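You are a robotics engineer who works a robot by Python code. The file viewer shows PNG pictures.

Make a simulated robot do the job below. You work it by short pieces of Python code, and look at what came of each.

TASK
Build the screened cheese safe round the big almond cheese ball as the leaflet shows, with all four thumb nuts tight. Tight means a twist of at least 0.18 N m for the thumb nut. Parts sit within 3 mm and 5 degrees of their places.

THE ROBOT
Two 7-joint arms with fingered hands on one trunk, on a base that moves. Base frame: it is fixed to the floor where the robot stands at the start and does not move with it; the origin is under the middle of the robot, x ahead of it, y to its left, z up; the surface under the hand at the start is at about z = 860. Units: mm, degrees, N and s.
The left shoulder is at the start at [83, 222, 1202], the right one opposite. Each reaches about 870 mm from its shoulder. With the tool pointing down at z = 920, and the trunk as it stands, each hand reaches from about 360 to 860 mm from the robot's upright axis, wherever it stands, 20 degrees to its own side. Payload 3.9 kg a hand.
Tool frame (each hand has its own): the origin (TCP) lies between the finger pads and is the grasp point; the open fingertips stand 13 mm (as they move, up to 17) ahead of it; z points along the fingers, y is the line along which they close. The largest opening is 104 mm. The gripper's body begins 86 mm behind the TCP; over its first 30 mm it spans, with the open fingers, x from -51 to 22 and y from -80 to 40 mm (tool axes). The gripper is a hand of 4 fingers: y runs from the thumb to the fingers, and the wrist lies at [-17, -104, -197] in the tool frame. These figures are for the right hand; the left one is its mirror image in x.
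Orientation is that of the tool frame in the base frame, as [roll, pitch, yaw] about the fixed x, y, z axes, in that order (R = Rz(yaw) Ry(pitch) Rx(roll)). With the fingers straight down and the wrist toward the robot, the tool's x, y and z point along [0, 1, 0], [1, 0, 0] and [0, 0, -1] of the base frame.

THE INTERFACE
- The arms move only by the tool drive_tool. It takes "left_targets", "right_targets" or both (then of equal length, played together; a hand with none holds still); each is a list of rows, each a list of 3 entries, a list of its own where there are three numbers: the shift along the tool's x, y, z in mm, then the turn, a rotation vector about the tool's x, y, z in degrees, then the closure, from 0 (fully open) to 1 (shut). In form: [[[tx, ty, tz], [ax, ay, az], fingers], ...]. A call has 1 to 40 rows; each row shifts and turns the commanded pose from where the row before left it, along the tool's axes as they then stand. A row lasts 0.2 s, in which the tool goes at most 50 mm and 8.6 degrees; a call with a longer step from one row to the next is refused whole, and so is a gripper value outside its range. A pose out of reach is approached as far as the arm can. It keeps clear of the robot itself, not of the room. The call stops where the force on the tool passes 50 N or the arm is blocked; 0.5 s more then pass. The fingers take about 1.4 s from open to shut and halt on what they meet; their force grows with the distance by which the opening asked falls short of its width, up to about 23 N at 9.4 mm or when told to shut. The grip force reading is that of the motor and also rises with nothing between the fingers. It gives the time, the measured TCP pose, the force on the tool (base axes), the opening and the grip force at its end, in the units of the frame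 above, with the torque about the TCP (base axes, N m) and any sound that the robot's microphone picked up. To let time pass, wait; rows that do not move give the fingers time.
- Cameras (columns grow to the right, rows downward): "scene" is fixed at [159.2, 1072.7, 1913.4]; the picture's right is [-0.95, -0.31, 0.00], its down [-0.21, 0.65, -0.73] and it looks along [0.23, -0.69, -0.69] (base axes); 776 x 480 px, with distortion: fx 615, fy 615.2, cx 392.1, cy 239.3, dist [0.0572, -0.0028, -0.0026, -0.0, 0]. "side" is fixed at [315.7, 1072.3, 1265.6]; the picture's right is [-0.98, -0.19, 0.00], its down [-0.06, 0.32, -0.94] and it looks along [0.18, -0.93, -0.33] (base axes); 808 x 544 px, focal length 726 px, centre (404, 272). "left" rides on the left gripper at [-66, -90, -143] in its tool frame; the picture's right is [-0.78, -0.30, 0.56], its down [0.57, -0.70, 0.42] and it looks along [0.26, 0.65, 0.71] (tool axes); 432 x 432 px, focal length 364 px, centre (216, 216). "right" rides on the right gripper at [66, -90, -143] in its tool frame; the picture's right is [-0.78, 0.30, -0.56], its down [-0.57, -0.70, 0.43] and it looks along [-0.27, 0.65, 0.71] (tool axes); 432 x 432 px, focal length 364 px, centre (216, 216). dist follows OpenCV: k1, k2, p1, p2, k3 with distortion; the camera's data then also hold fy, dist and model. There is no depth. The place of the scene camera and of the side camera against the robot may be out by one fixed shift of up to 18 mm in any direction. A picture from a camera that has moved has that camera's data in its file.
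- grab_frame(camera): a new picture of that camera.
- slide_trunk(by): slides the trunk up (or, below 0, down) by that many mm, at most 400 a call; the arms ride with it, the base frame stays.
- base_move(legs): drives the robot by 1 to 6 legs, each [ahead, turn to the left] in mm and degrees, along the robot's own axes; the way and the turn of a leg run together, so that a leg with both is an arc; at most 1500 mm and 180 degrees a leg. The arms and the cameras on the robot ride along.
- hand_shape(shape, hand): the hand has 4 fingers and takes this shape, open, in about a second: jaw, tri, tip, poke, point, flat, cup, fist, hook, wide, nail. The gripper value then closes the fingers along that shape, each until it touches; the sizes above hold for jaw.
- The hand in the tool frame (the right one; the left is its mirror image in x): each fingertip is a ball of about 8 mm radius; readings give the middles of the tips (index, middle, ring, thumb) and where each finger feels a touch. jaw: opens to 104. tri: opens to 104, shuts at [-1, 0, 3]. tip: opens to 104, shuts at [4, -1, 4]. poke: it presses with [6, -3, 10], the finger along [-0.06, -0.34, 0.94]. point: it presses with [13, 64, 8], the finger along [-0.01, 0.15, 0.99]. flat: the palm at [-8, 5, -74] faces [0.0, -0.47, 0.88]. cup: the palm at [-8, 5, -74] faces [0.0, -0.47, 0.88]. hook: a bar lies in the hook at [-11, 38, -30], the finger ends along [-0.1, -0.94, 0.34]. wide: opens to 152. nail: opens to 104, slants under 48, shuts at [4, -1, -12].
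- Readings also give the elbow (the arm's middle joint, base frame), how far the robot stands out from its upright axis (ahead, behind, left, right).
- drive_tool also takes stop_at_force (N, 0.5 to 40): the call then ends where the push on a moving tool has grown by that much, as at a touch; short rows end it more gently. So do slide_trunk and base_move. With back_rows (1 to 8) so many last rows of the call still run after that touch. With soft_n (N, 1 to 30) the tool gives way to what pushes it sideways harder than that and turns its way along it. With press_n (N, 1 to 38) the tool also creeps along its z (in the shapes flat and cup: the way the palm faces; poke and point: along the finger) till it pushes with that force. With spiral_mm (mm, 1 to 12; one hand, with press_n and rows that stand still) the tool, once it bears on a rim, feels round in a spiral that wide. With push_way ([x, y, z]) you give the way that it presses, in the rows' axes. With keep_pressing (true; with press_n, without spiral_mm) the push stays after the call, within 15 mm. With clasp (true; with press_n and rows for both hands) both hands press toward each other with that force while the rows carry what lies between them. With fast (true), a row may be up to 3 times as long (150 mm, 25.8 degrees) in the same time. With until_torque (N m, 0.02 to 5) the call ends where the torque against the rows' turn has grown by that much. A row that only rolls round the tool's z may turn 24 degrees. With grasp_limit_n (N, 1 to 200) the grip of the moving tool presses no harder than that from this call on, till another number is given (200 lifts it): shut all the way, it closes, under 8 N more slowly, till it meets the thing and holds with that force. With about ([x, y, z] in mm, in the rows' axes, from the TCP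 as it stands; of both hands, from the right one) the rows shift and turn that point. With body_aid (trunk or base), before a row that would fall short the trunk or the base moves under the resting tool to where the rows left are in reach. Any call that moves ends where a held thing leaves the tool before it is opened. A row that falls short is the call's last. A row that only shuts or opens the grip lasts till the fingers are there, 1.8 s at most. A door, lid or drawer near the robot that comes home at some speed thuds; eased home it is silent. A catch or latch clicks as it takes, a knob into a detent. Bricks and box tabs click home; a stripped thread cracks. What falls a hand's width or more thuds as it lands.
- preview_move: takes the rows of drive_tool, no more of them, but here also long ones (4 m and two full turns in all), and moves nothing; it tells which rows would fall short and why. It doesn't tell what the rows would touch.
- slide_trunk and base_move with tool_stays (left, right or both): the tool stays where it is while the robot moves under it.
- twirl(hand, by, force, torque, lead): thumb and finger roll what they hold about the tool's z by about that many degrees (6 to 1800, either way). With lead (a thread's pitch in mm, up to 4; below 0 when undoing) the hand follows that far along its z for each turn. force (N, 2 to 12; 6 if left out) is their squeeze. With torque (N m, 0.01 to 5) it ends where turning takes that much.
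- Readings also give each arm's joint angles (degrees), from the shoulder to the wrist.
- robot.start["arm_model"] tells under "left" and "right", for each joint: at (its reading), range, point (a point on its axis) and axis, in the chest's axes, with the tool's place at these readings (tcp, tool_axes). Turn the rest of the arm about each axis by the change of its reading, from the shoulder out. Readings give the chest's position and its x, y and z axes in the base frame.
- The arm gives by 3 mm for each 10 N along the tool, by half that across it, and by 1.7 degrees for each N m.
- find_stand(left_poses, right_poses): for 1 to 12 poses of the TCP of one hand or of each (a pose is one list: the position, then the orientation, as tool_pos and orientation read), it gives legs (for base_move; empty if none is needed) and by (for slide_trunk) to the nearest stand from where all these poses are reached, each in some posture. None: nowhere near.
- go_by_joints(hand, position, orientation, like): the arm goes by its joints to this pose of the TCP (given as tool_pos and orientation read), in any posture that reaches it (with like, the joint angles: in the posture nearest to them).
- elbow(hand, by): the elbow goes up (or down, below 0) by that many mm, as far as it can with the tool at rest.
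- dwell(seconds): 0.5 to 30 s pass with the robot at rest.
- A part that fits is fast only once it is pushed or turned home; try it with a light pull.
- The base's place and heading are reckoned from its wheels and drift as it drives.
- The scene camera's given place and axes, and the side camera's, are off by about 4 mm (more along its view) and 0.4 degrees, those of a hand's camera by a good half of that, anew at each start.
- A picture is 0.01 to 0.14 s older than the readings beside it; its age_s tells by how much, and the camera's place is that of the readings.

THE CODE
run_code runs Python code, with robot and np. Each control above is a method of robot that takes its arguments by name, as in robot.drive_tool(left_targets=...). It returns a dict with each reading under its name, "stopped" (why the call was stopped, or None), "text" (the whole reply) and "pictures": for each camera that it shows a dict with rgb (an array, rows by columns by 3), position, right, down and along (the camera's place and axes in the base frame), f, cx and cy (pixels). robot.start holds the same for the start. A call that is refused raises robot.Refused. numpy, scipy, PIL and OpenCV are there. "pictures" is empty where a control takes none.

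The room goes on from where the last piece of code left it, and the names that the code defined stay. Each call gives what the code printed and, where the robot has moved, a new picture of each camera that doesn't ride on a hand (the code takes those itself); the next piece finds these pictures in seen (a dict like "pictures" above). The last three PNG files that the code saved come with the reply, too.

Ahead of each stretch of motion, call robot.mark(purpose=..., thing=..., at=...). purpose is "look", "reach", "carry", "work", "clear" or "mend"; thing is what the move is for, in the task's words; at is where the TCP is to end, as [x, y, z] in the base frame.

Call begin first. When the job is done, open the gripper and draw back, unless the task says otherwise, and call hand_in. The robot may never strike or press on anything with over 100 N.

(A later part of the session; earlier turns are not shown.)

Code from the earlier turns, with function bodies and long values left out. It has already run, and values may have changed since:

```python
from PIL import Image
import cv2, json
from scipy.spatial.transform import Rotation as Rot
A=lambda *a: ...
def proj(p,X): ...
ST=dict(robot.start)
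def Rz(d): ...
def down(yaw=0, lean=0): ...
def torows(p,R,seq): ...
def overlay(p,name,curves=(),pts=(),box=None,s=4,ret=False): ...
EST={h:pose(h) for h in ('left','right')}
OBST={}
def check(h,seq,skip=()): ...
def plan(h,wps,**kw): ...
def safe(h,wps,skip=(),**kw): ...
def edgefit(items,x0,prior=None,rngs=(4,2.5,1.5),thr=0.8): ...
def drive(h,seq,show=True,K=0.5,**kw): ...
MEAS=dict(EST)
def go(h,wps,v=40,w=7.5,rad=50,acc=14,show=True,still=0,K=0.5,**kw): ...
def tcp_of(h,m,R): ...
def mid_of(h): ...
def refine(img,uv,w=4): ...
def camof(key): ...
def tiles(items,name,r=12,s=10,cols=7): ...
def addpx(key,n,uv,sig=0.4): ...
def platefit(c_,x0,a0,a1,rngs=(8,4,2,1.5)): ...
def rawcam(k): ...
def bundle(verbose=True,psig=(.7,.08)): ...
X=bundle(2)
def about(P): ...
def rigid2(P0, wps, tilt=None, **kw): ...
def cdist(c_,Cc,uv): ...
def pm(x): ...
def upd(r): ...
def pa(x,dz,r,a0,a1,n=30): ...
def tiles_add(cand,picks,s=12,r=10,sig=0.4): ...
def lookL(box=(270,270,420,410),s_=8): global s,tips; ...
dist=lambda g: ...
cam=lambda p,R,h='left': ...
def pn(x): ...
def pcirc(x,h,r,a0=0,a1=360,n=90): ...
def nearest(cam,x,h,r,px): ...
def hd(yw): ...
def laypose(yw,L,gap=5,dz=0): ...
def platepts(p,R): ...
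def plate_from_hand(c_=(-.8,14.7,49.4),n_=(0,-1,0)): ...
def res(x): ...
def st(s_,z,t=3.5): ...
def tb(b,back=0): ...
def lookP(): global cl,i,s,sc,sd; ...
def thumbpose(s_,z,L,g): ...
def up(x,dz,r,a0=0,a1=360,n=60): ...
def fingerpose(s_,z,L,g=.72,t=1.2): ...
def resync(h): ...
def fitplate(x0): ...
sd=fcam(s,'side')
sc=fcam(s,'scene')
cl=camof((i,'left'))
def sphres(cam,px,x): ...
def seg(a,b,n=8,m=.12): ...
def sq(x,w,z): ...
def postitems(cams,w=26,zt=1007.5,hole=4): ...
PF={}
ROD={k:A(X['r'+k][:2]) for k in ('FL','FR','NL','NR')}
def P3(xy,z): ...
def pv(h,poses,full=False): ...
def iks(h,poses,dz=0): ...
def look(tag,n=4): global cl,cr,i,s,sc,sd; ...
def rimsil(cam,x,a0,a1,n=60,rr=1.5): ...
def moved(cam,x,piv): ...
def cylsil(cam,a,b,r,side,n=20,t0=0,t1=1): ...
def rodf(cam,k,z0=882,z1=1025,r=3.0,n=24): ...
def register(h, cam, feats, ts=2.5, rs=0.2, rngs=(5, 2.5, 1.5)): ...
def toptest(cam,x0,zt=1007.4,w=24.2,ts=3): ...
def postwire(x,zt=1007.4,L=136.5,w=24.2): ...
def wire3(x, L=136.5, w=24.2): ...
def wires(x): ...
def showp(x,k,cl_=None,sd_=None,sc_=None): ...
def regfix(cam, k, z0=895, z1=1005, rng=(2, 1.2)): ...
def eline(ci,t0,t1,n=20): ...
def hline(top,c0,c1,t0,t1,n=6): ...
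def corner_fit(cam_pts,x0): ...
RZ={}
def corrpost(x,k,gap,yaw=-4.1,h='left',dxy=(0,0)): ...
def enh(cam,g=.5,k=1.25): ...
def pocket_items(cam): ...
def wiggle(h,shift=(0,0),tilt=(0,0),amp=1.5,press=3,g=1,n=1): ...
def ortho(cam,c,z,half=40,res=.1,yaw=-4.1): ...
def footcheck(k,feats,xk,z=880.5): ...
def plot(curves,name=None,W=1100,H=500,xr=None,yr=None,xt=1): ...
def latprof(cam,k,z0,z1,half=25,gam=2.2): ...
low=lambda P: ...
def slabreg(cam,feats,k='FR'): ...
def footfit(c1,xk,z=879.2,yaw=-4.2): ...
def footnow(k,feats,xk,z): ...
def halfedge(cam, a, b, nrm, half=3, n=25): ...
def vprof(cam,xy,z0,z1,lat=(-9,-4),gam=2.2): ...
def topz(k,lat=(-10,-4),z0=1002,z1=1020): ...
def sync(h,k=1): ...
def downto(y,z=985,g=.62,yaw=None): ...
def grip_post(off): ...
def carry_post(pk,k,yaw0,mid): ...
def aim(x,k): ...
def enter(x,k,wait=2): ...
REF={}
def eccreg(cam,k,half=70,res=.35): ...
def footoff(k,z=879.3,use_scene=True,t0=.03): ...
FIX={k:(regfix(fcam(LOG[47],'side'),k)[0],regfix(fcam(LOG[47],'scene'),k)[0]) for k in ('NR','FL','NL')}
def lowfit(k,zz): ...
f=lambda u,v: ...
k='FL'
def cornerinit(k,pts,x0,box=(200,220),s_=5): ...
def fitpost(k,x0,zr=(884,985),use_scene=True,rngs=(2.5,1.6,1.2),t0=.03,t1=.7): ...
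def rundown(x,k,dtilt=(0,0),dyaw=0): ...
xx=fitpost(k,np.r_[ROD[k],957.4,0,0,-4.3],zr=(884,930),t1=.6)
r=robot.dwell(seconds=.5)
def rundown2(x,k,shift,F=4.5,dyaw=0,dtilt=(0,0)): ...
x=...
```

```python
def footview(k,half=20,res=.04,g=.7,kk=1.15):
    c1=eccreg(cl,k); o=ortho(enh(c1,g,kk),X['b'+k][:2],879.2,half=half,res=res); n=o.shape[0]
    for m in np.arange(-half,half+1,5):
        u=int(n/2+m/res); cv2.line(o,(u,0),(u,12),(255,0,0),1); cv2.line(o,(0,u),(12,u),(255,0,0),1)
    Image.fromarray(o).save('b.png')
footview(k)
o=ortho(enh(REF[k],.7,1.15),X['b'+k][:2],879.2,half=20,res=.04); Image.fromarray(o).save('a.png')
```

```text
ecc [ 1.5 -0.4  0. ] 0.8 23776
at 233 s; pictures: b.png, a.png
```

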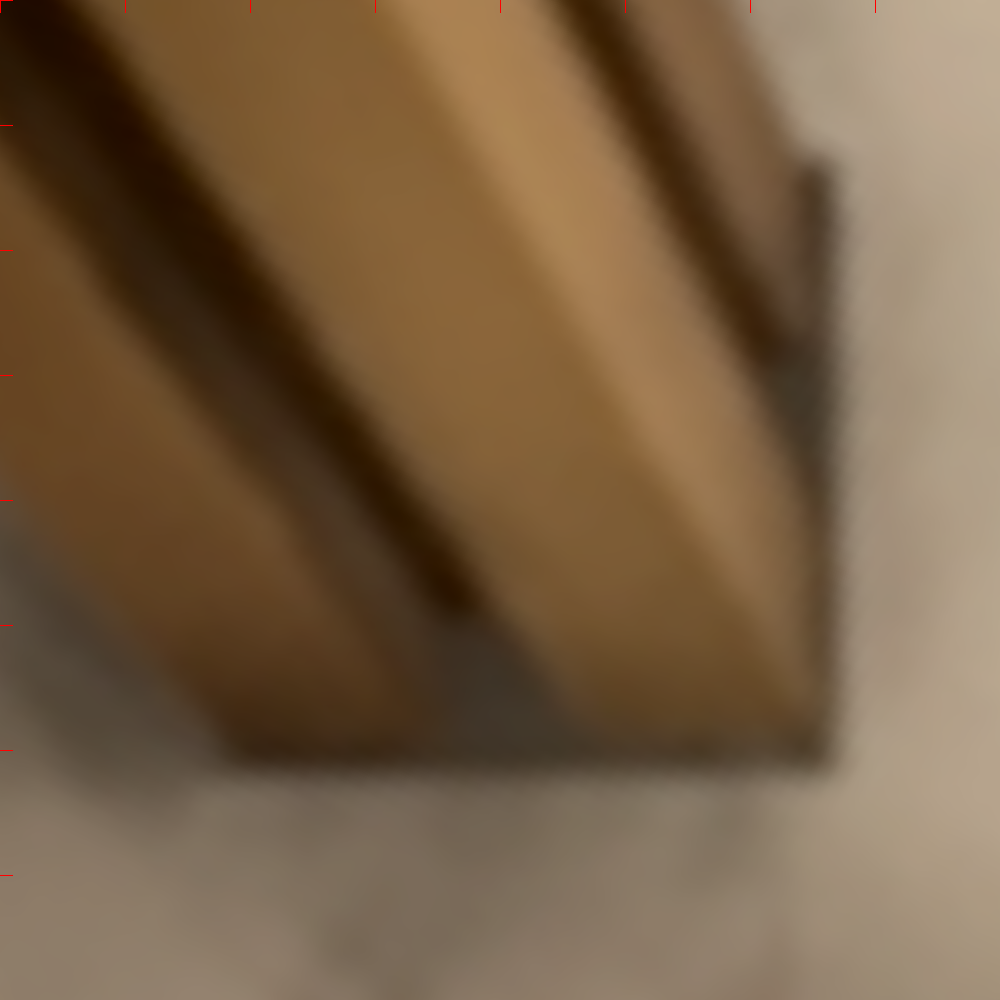

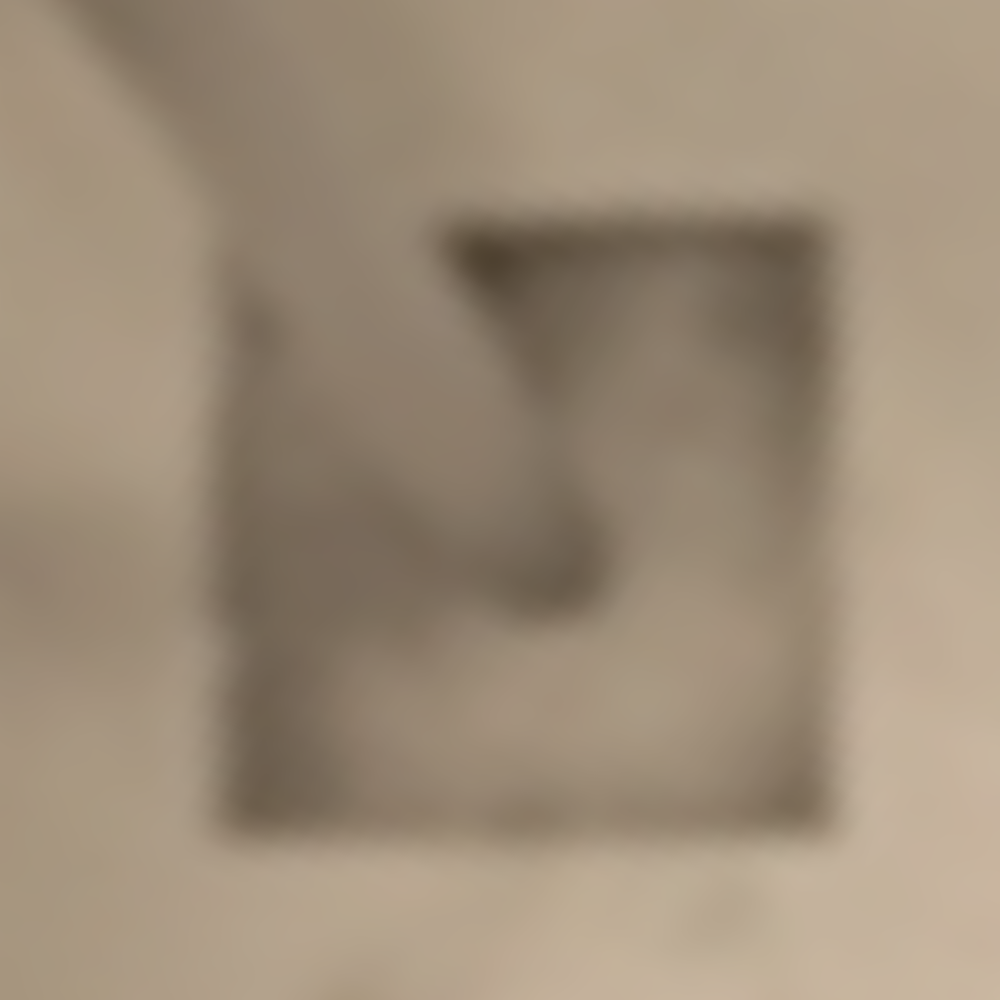

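```python
def lever(dirxy,shift=1.0,tilt=1.9,dyaw=0,F=3,n=6,hold=3):
    p0,R0=EST['left']; z0=MEAS['left'][0][2]; d=A(dirxy,float) if False else np.array(dirxy,float); d=d/np.linalg.norm(d)
    seq=[(p0+f*shift*A([d[0],d[1],0]),Rz(dyaw*min(1,1.6*f))*Rot.from_rotvec(np.radians(f*tilt*A([d[1],-d[0],0])))*R0,1) for f in np.r_[np.linspace(.15,1,n),[1]*hold]]
    r=drive('left',seq,K=0,press_n=F); print('went',z0-MEAS['left'][0][2],'below rim',rundown.zrim-MEAS['left'][0][2])
robot.mark(purpose='work',thing='post',at=[541,232,990])
lever((-1,-.85),1.1,1.9,-.8)
look('foot FL',10); footview(k)
```

```text
t 235.3 stopped: None
  left [539.6, 231.5, 994.2] [180.0, 3.7, 84.5] F [0.3, 0.1, 3.8] T [0.02, -0.05, 0.03] w 17.9 g 20.8 el [198.8, 434.8, 1382.6] q [65.9, 39.7, -105.9, 86.0, 22.0, -27.2, 86.0]
    left_mean force : [0.24, 0.17, 3.03]
    left_touch : [[-8.9, 12.2, 3.8], [10.9, 11.2, 3.0], None, [1.6, -11.5, 0.6]]
    right_mean force : [-0.16, -0.01, 0.03]
    left joints allow a turn about the tool's z of : [80.0, -120.0]
  fused [540.18 231.   994.64] meas-target [-0.59 -0.53  0.03] [ 0.11 -0.17 -0.37] rows 9
went -0.02976160612354306 below rim 0.41523346765609404
ecc [-0.1  0.4  0. ] 0.57 24115
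at 235 s; pictures: scene, side, b.png
```

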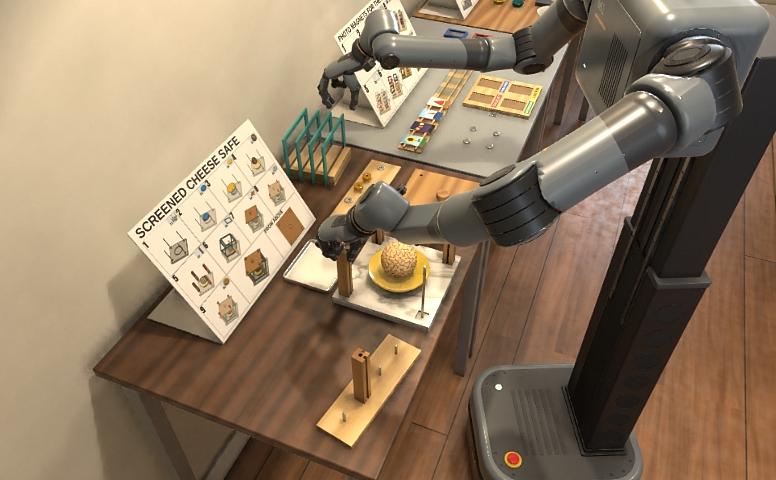

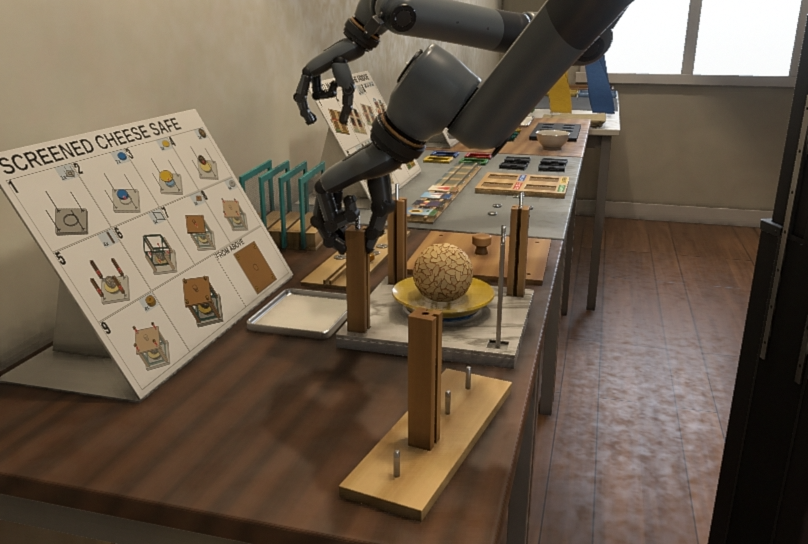

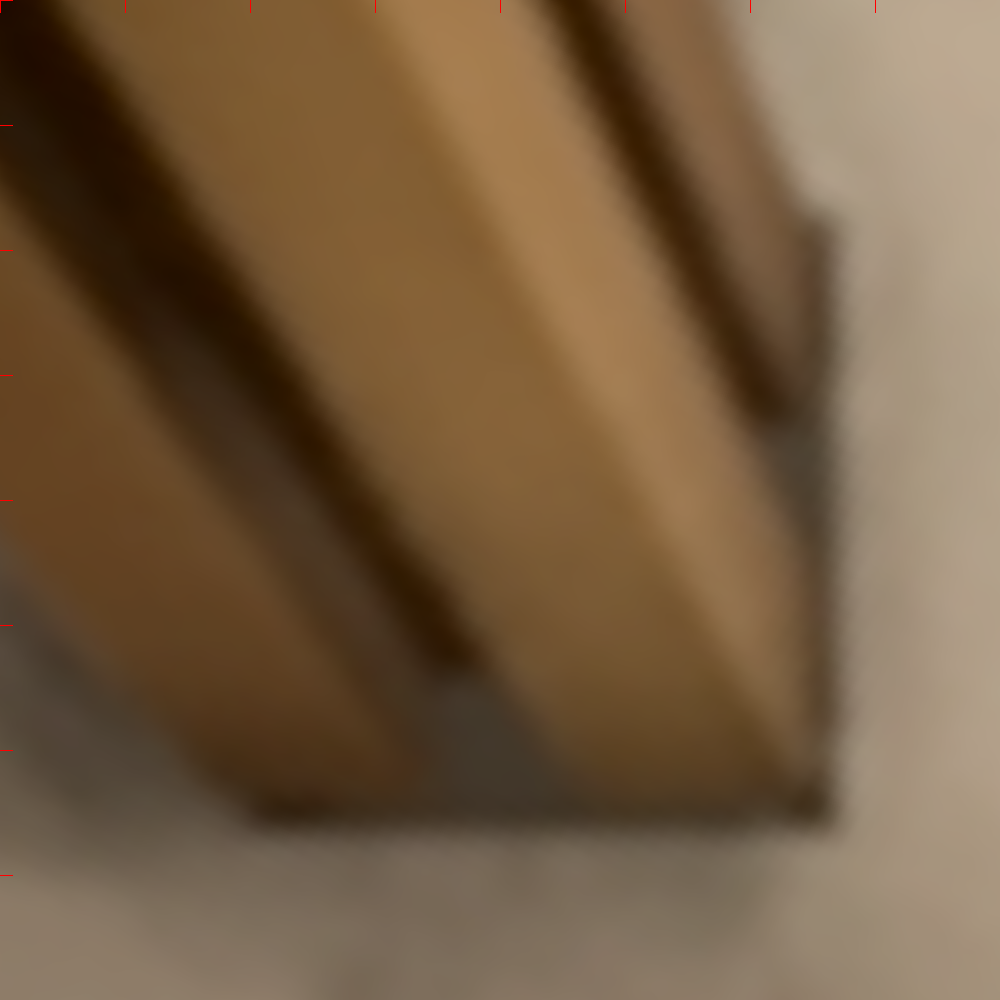

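```python
def lever2(dirxy,shift=.5,tilt=1.2,amp=1.2,F=1,n=10,hold=2,dyaw=0):
    p0,R0=EST['left']; z0=MEAS['left'][0][2]; d=np.array(dirxy,float); d=d/np.linalg.norm(d)
    fs=np.r_[np.linspace(.1,1,n),[1]*hold]; ws=np.r_[amp*np.sin(np.arange(1,n+1)*2*np.pi/5),[0]*hold]
    seq=[(p0+f*shift*A([d[0],d[1],0]),Rz(w+dyaw*f)*Rot.from_rotvec(np.radians(f*tilt*A([d[1],-d[0],0])))*R0,1) for f,w in zip(fs,ws)]
    r=drive('left',seq,K=0,press_n=F); print('went',z0-MEAS['left'][0][2],'below rim',rundown.zrim-MEAS['left'][0][2])
lever2((-1,-1),shift=.4,tilt=1.0)
look('foot FL',10); footview(k)
```

```text
t 238.0 stopped: None
  left [540.5, 232.0, 992.3] [-179.3, 4.2, 84.6] F [1.1, -0.8, 0.2] T [-0.02, -0.11, 0.02] w 18.0 g 20.6 el [200.3, 434.0, 1383.4] q [65.8, 39.3, -106.0, 85.5, 23.6, -26.6, 85.1]
    left_mean force : [0.95, 0.21, -0.44]
    left_touch : [[-7.8, 10.5, 2.8], [11.0, 11.9, 2.6], None, [0.3, -10.8, -0.2]]
    right_mean force : [0.22, -0.09, -0.3]
    left joints allow a turn about the tool's z of : [80.0, -120.0]
  fused [540.9  231.66 992.04] meas-target [ 1.    0.94 -2.6 ] [0.25 0.03 0.14] rows 12
went 2.5997387330252195 below rim 3.0149722006813136
ecc [-1.7 -0.1 -0. ] 0.56 24233
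at 238 s; pictures: scene, side, b.png
```

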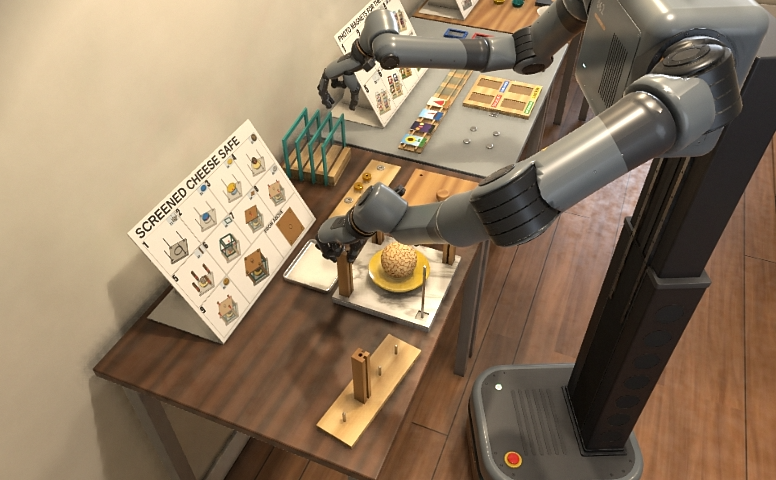

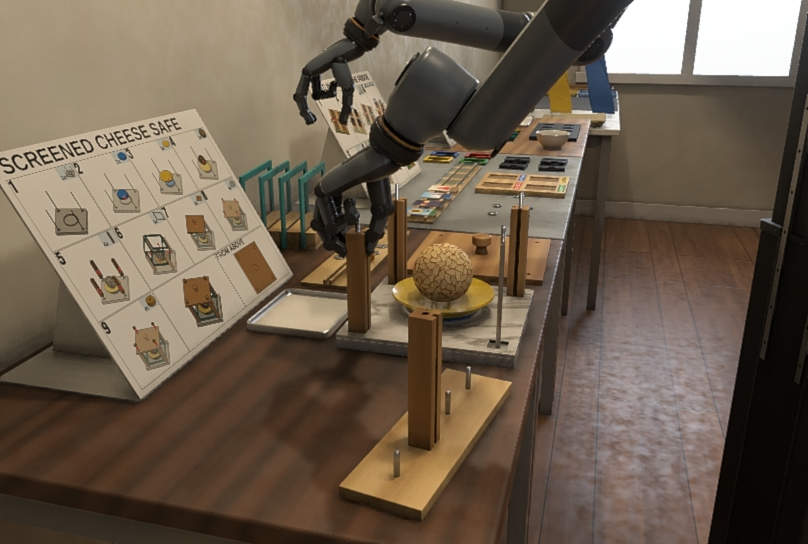

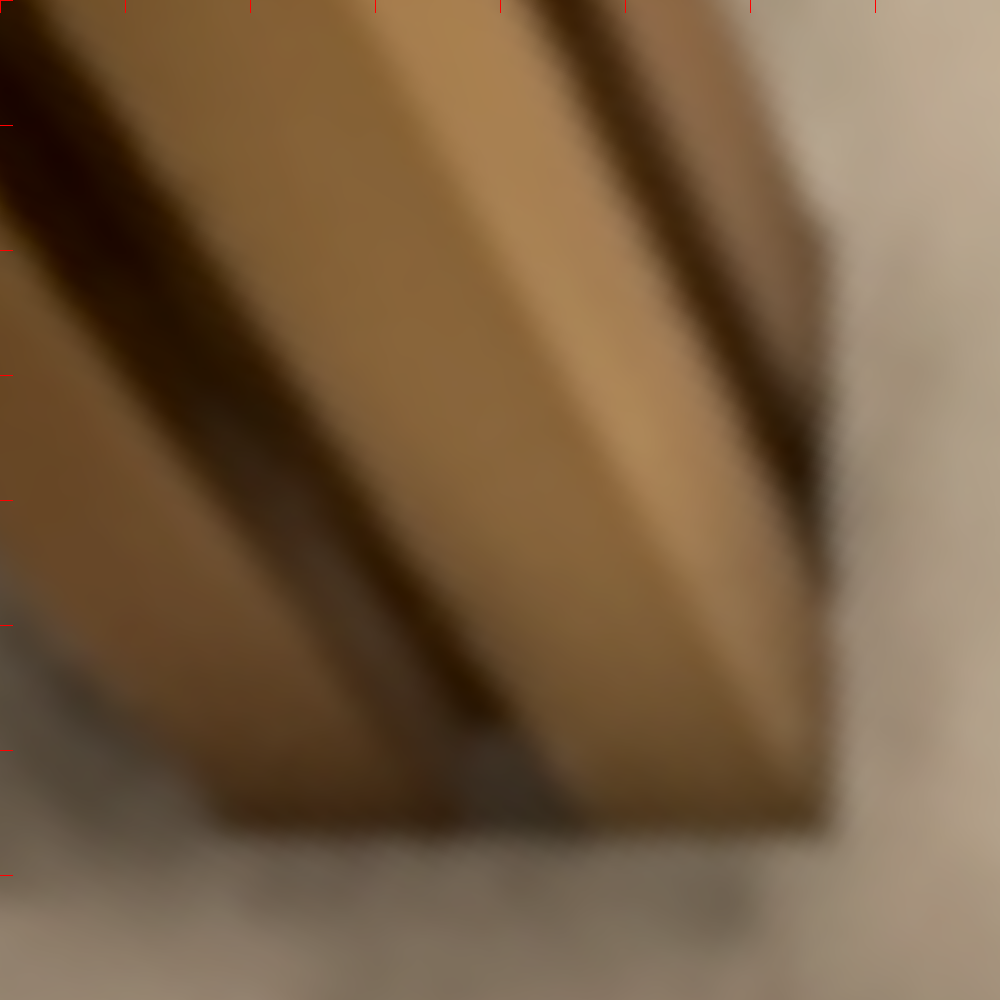

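```python
def home(dirxy,tilt=1.8,F=6):
    p0,R0=EST['left']; z0=MEAS['left'][0][2]; d=np.array(dirxy,float); d=d/np.linalg.norm(d)
    seq=[(p0,Rot.from_rotvec(np.radians(-f*tilt*A([d[1],-d[0],0])))*R0,1) for f in (0,.2,.5,.8,1,1,1)]
    r=drive('left',seq,K=0,press_n=F); print('went',z0-MEAS['left'][0][2],'below rim',rundown.zrim-MEAS['left'][0][2])
home((-1,-1))
look('home FL',8)
z,pr_=topz('FL'); g_=np.gradient(pr_); print('top',z[np.argmax(np.abs(g_))]); print(np.c_[z,pr_][::10].round(3).tolist())
u=np.round(np.ravel(proj(sd,P3(ROD[k],960)))); overlay(sd,'a.png',[np.array(sq(np.r_[ROD[k],-4.1],24,1010.3))],box=(u[0]-45,u[1]-70,u[0]+45,u[1]+70),s=7)
```

```text
t 239.6 stopped: None
  left [539.9, 232.0, 990.7] [179.6, 3.3, 84.4] F [0.3, 1.5, 5.6] T [0.01, 0.03, 0.0] w 18.0 g 20.3 el [195.6, 432.6, 1376.4] q [64.3, 39.2, -104.8, 85.1, 20.5, -27.6, 85.8]
    left_mean force : [0.11, 1.34, 6.47]
    left_touch : [[-8.2, 11.2, 3.0], [10.8, 11.0, 2.9], None, [0.0, -10.8, 0.8]]
    right_mean force : [-0.28, -0.18, 0.46]
    left joints allow a turn about the tool's z of : [80.0, -120.0]
  fused [540.8  231.63 990.22] meas-target [-0.1  -0.03 -1.82] [-0.45  0.13 -0.15] rows 7
went 1.8189520711297291 below rim 4.833924271811043
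top 1012.3000000000023
[[1002.0, 0.05], [1003.0, 0.048], [1004.0, 0.045], [1005.0, 0.042], [1006.0, 0.042], [1007.0, 0.042], [1008.0, 0.039], [1009.0, 0.049], [1010.0, 0.066], [1011.0, 0.081], [1012.0, 0.098], [1013.0, 0.146], [1014.0, 0.167], [1015.0, 0.167], [1016.0, 0.133], [1017.0, 0.095], [1018.0, 0.09], [1019.0, 0.12]]
at 240 s; pictures: scene, side, a.png
```

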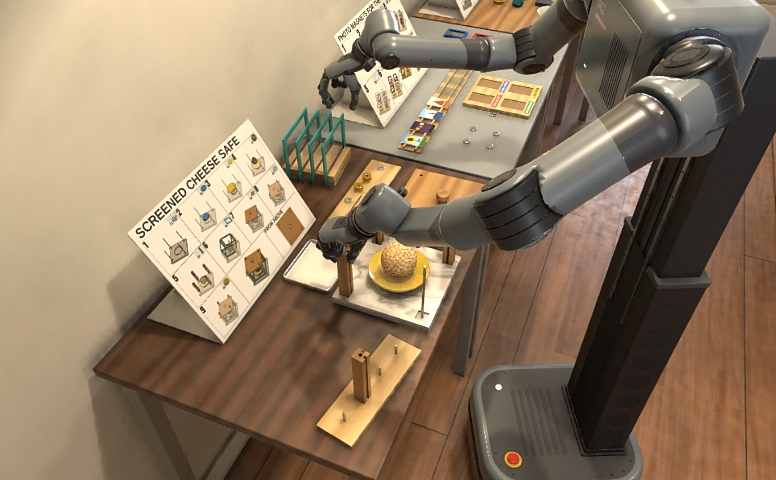

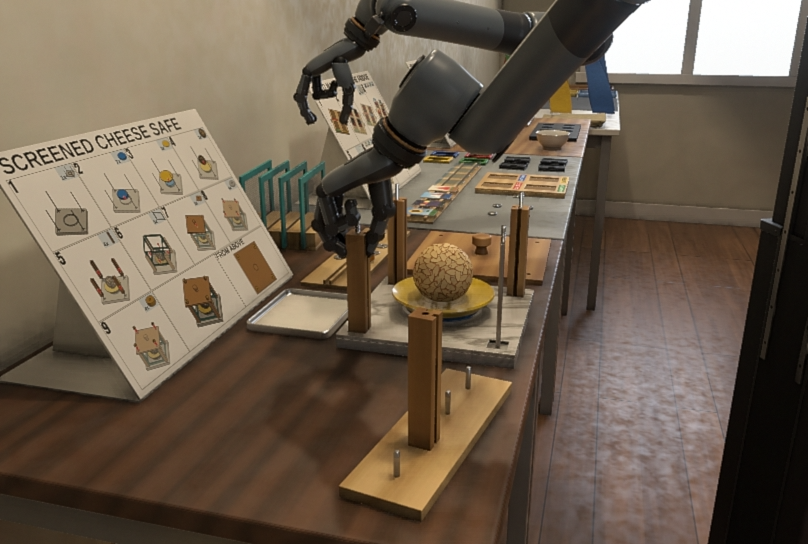

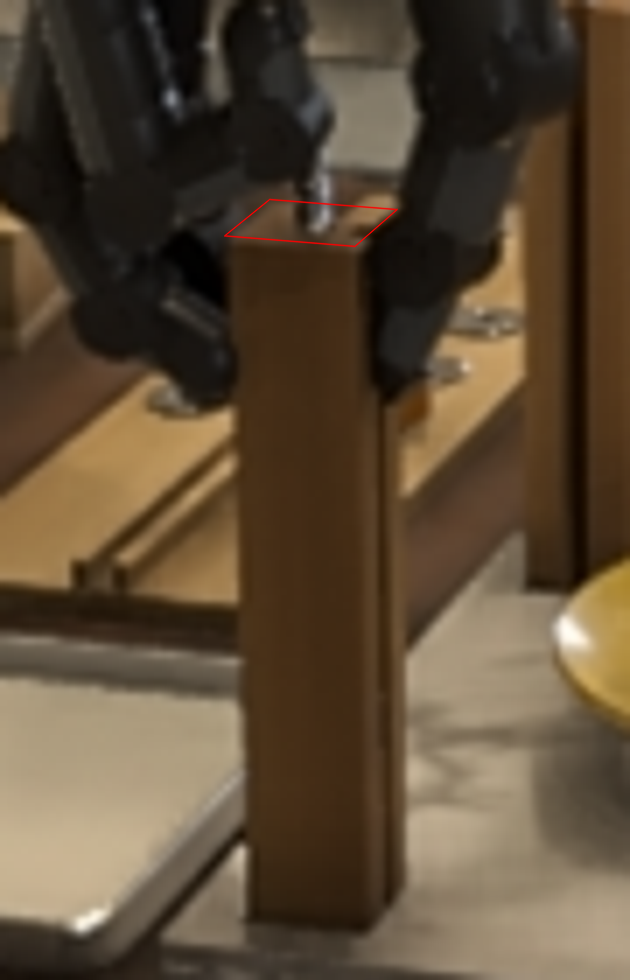

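```python
robot.mark(purpose='clear',thing='post',at=[541,232,1075])
p0,R0=EST['left']; pr=p0+A([0,0,1])
r=drive('left',[(pr,R0,.8),(pr,R0,.7),(pr+A([0,0,2]),R0,.62)],K=0,show=False)
Rg=down(-104.5); tgt=P3(PF['p2'],1050)-Rg.apply([.8,0,0])
wps=[(pr+A([0,0,90]),down(-4),.6),(A([480,360,1085]),down(-55),.6),(tgt+A([0,0,20]),Rg,.62),(tgt,Rg,.62)]
if safe('left',wps,skip=('rodFL',),v=40,acc=12,rad=25):
    robot.mark(purpose='reach',thing='post',at=[414,466,985])
    r=go('left',wps,v=40,acc=12,rad=25,still=1,K=0)
    OBST['postFL']=(P3(ROD['FL'],875),P3(ROD['FL'],1000),17)
    look('hover p2',8)
    it=[(cl,eline(3,.1,.95,30)),(cl,eline(1,.02,.8,25)),(cl,eline(2,.1,.9,15)),(cl,hline(1,2,3,.05,.33,4)),(cl,hline(1,2,3,.68,.95,4)),(cl,hline(1,1,2,.3,.92,6)),(cl,hline(1,3,0,.08,.3,4)),(cl,hline(1,3,0,.7,.92,4))]
    x,e=edgefit(it,np.r_[PF['p2'][:2],872.6,0,0,-104.5,23.9,134.8],prior=lambda x:A([(x[6]-23.8)/.2,(x[7]-134.8)/.3,(x[2]-872.6)/1,x[3]/.15,x[4]/.15]),rngs=(4,3,2,1.2))
    print(x.round(2).tolist(),e)
    b,t=wire3(x,x[7],x[6]); overlay(enh(cl),'b.png',[np.array(b),np.array(t)]+[np.array([u,v]) for u,v in zip(b,t)],box=(200,230,400,432),s=5)
```

```text
check ({'upper': (324, 'other_upper'), 'fore': (135, 'rodNL'), 'hand': (113, 'post2'), 'cam': (125, 'rodNL')}, np.float64(0.2), array([  82.,   45., -147.,   50.,    4.,   74.,   29.])) every row is in reach
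t 246.0 stopped: None
  left [411.5, 467.2, 1048.9] [-179.7, 0.3, -14.4] F [-0.3, -0.5, 0.1] T [0.0, -0.04, 0.02] w 38.9 g 0.0 el [182.1, 465.1, 1433.8] q [74.6, 48.7, -127.7, 45.9, -14.0, 76.3, 35.5]
    left joints allow a turn about the tool's z of : [330.0, -250.0]
  fused [ 411.79  466.94 1048.97] meas-target [-1.74  0.54 -1.03] [0.34 0.23 0.14] rows 21
[414.33, 465.92, 872.4, -0.01, -0.01, -104.07, 23.6, 134.79] 0.06472185671553263
at 246 s; pictures: scene, side, b.png
```

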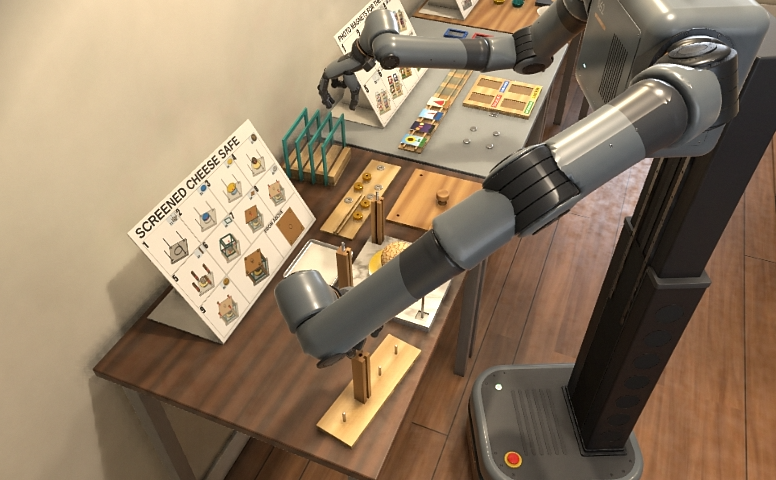

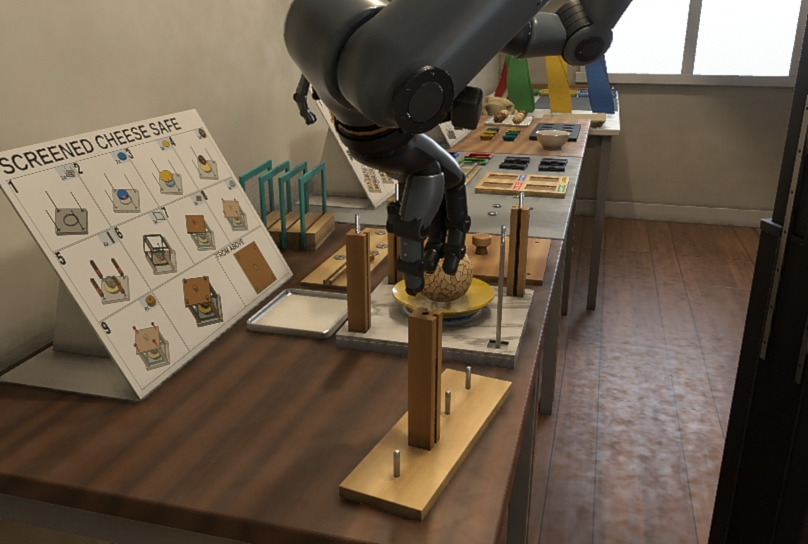

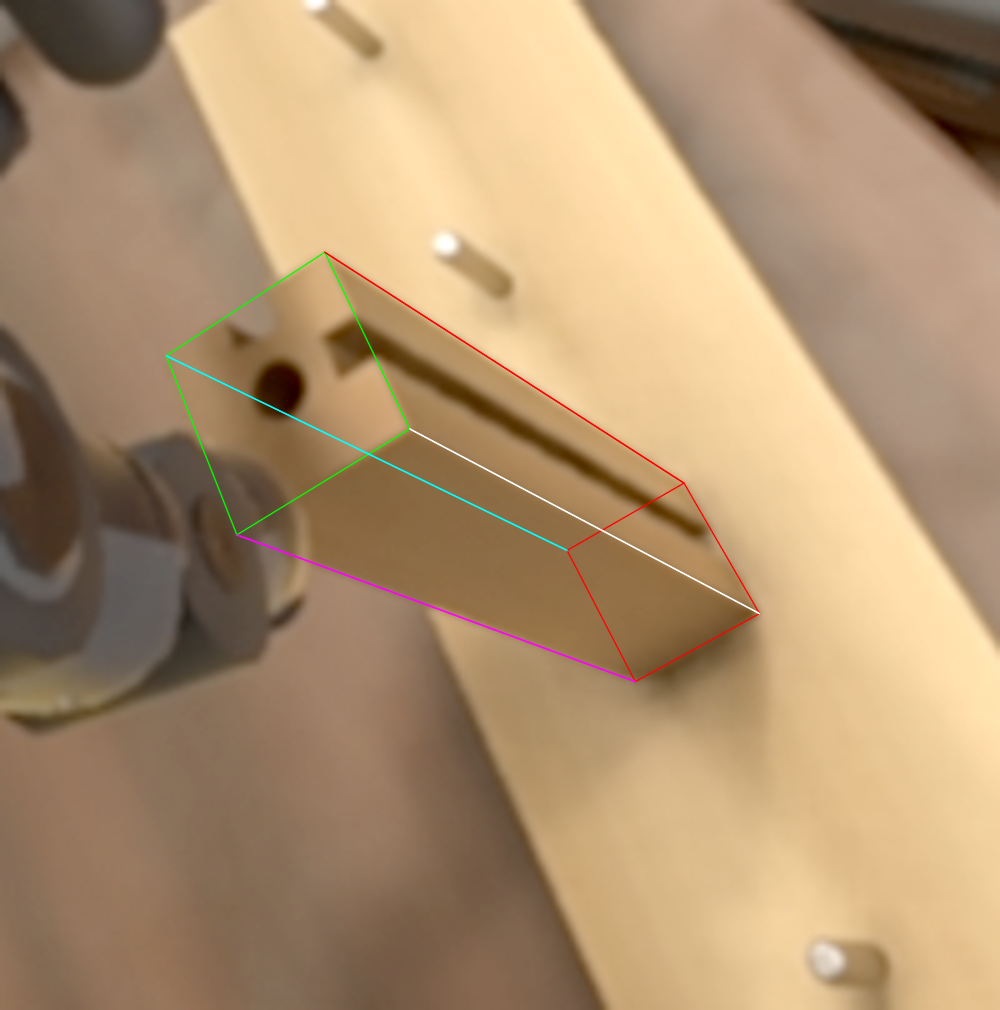

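```python
sync('left',.9)
Rg=down(-104.1); t1=P3(x,985)-Rg.apply([.8,0,0]); Rf=down(-4.1); tg=P3(ROD['NL'],1156)
wps=[(t1,Rg,.62),(t1+A([0,0,75]),Rg,1),(A([385,350,1170]),down(-55),1),(tg+A([0,0,30]),Rf,1),(tg,Rf,1),(P3(ROD['NL'],988),Rf,1)]
seq=plan('left',wps,v=40,rad=5); print(len(seq)); print(robot.preview_move(left_targets=torows(*EST['left'],seq[:40]))['text'])
print(check('left',seq,('post2','rodNL')))
for n in (4,8,14,20,len(seq)): print(seq[n-1][0].round(),check('left',seq[:n],('post2','rodNL'))[1:])
```

```text
25
every row is in reach
left fingertips at the last pose, as now bent (base frame): [[390.0, 234.0, 982.0], [391.0, 254.0, 982.0], [358.0, 275.0, 1040.0], [333.0, 247.0, 983.0]]
({'upper': (322, 'other_upper'), 'fore': (223, 'rodNR'), 'hand': (156, 'ball'), 'cam': (146, 'rodNR')}, np.float64(80.8), array([  81.,   50., -139.,  113.,  -16.,  -42.,  132.]))
[ 414.  466. 1030.] (np.float64(0.2), array([  72.,   46., -127.,   42.,  -13.,   76.,   34.]))
[ 400.  409. 1114.] (np.float64(0.2), array([  86.,   69., -126.,   82.,  -16.,   53.,   60.]))
[ 377.  311. 1176.] (np.float64(0.2), array([ 112.,   80., -146.,  120.,  -27.,    8.,  113.]))
[ 362.  246. 1120.] (np.float64(80.8), array([ 105.,   62., -146.,  134.,   -3.,  -39.,  123.]))
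[362. 246. 988.] (np.float64(80.8), array([  81.,   50., -139.,  113.,  -16.,  -42.,  132.]))
at 246 s; pictures: scene, side
```

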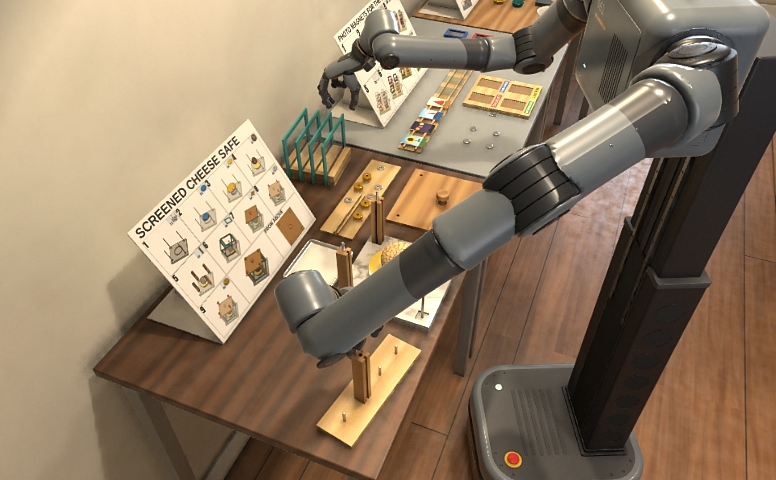

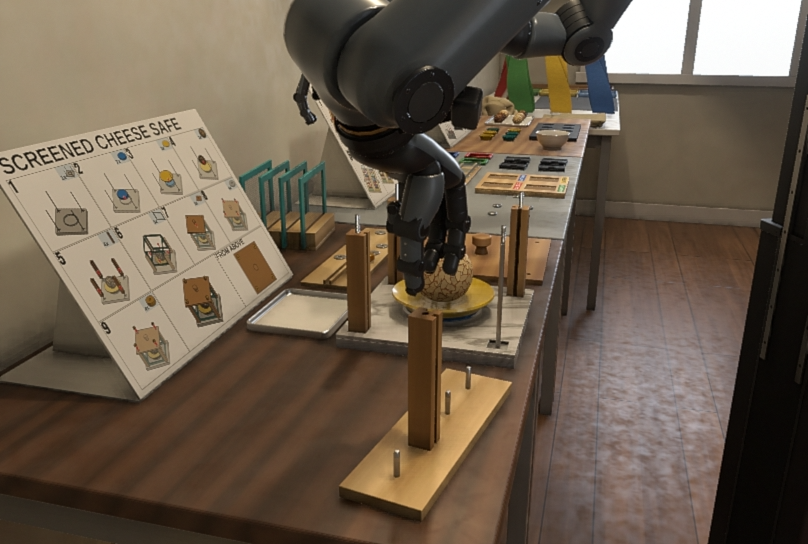

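```python
for zz in (972,978,985):
    t1=P3(x,zz)-Rg.apply([.8,0,0]); tx=robot.preview_move(left_targets=torows(*EST['left'],plan('left',[(t1,Rg,.62)],v=22)))['text'].split('\n')[0]; print(zz,tx)
    if tx.startswith('every'): break
x,off=downto(A([x[0],x[1],-104.1]),z=zz,g=.62,yaw=-104.1)
```

```text
972 every row is in reach
t 247.5 stopped: None
  left [413.8, 463.3, 970.9] [179.8, 0.1, -14.5] F [0.5, -0.3, -0.4] T [0.01, 0.0, 0.0] w 38.9 g 0.2 el [193.3, 406.6, 1326.0] q [58.1, 30.6, -126.6, 11.9, -8.8, 86.1, 29.6]
    left joints allow a turn about the tool's z of : [0.0, -280.0]
  fused [414.29 463.44 971.03] meas-target [ 0.73 -2.67 -0.97] [-0.19  0.14 -0.3 ] rows 7
[415.16, 464.89, 872.31, -0.02, 0.01, -104.55, 23.75, 134.78] post in tool [ 0.5 -1.6 -9.1]
at 248 s; pictures: scene, side, b.png
```

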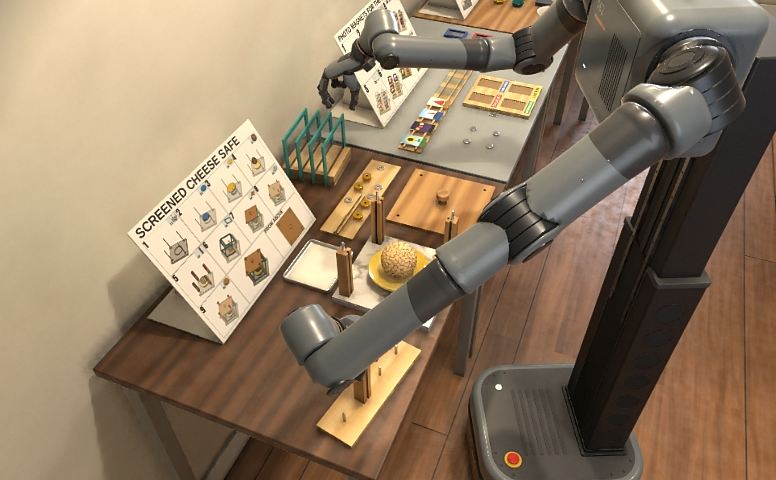

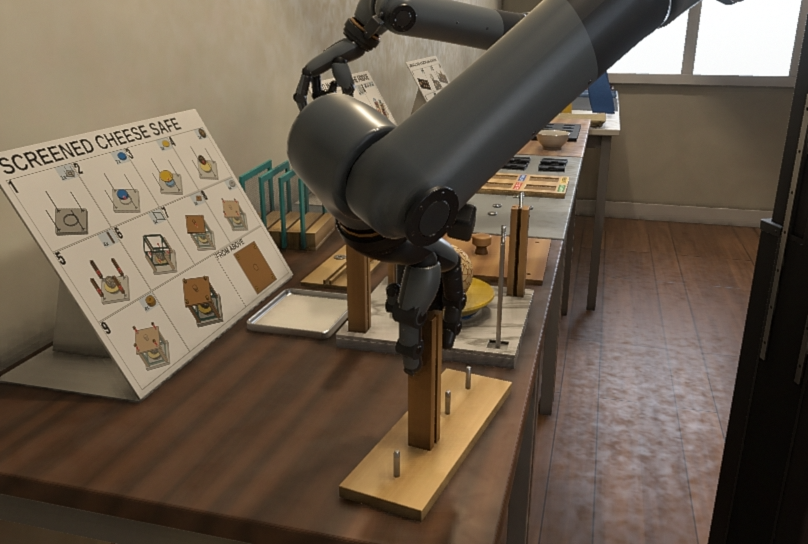

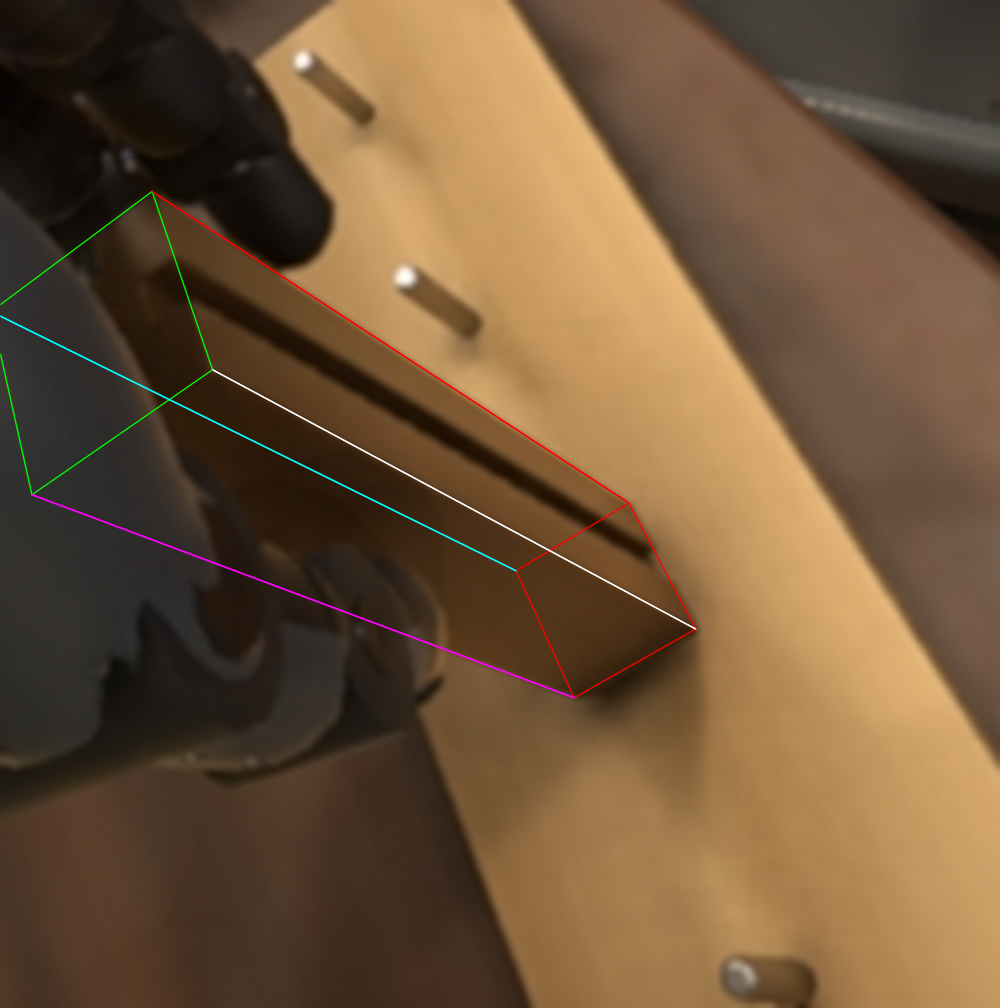

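```python
sync('left',1)
p0,R0=EST['left']; p1=p0+R0.apply([off[0]-1.1,off[1]-.5,0])+A([0,0,5])
r=drive('left',[(p1,R0,.69),(p1,R0,.75),(p1,R0,.79),(p1,R0,.86),(p1,R0,1),(p1,R0,1)],K=0,grasp_limit_n=20); print(ST['left_fingertips'])
k='NL'
x0=carry_post('p2','NL',-104.5,[((392,360,1160),.45)])
```

```text
t 249.6 stopped: None
  left [413.6, 465.3, 975.7] [179.7, 0.1, -14.5] F [0.1, 0.1, 0.3] T [0.01, -0.04, 0.01] w 21.1 g 19.7 el [190.4, 411.3, 1337.8] q [59.7, 33.2, -125.0, 16.7, -10.9, 84.4, 30.2]
    left_mean force : [-0.08, 0.13, -0.02]
    left_touch : [[-7.9, 12.8, 2.1], [11.4, 13.8, 2.5], None, [-0.4, -10.9, 1.9]]
    right_mean force : [-0.15, -0.05, 0.19]
    left joints allow a turn about the tool's z of : [0.0, -290.0]
  fused [414.07 465.68 976.11] meas-target [-0.14  0.03  0.09] [-0.09  0.08  0.01] rows 6
[[-8.4, 18.6, 4.2], [10.5, 18.2, 3.8], [30.2, -5.5, -61.8], [0.2, -16.6, 2.1]]
check ({'upper': (323, 'other_upper'), 'fore': (281, 'rodNL'), 'hand': (191, 'rodNL'), 'cam': (250, 'rodNL')}, np.float64(0.2), array([ 100.,   71., -137.,  139.,    6.,  -42.,  109.])) every row is in reach
t 256.0 stopped: None
  left [362.3, 246.5, 1144.0] [179.6, 0.3, 86.2] F [-1.2, -0.4, -0.2] T [0.04, 0.01, 0.0] w 20.5 g 20.3 el [-47.3, 285.1, 1181.0] q [-8.3, 12.4, -6.3, 131.7, -159.2, 84.9, 170.2]
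    left_touch : [[-9.0, 14.2, 3.0], [10.5, 12.1, 2.9], None, [0.1, -10.2, 1.9]]
    left joints allow a turn about the tool's z of : [360.0, 0.0]
  fused [ 362.54  245.75 1144.14] meas-target [ 0.09 -0.41 -2.18] [-0.12 -0.16  0.14] rows 22
at 256 s; pictures: scene, side, b.png, a.png
```

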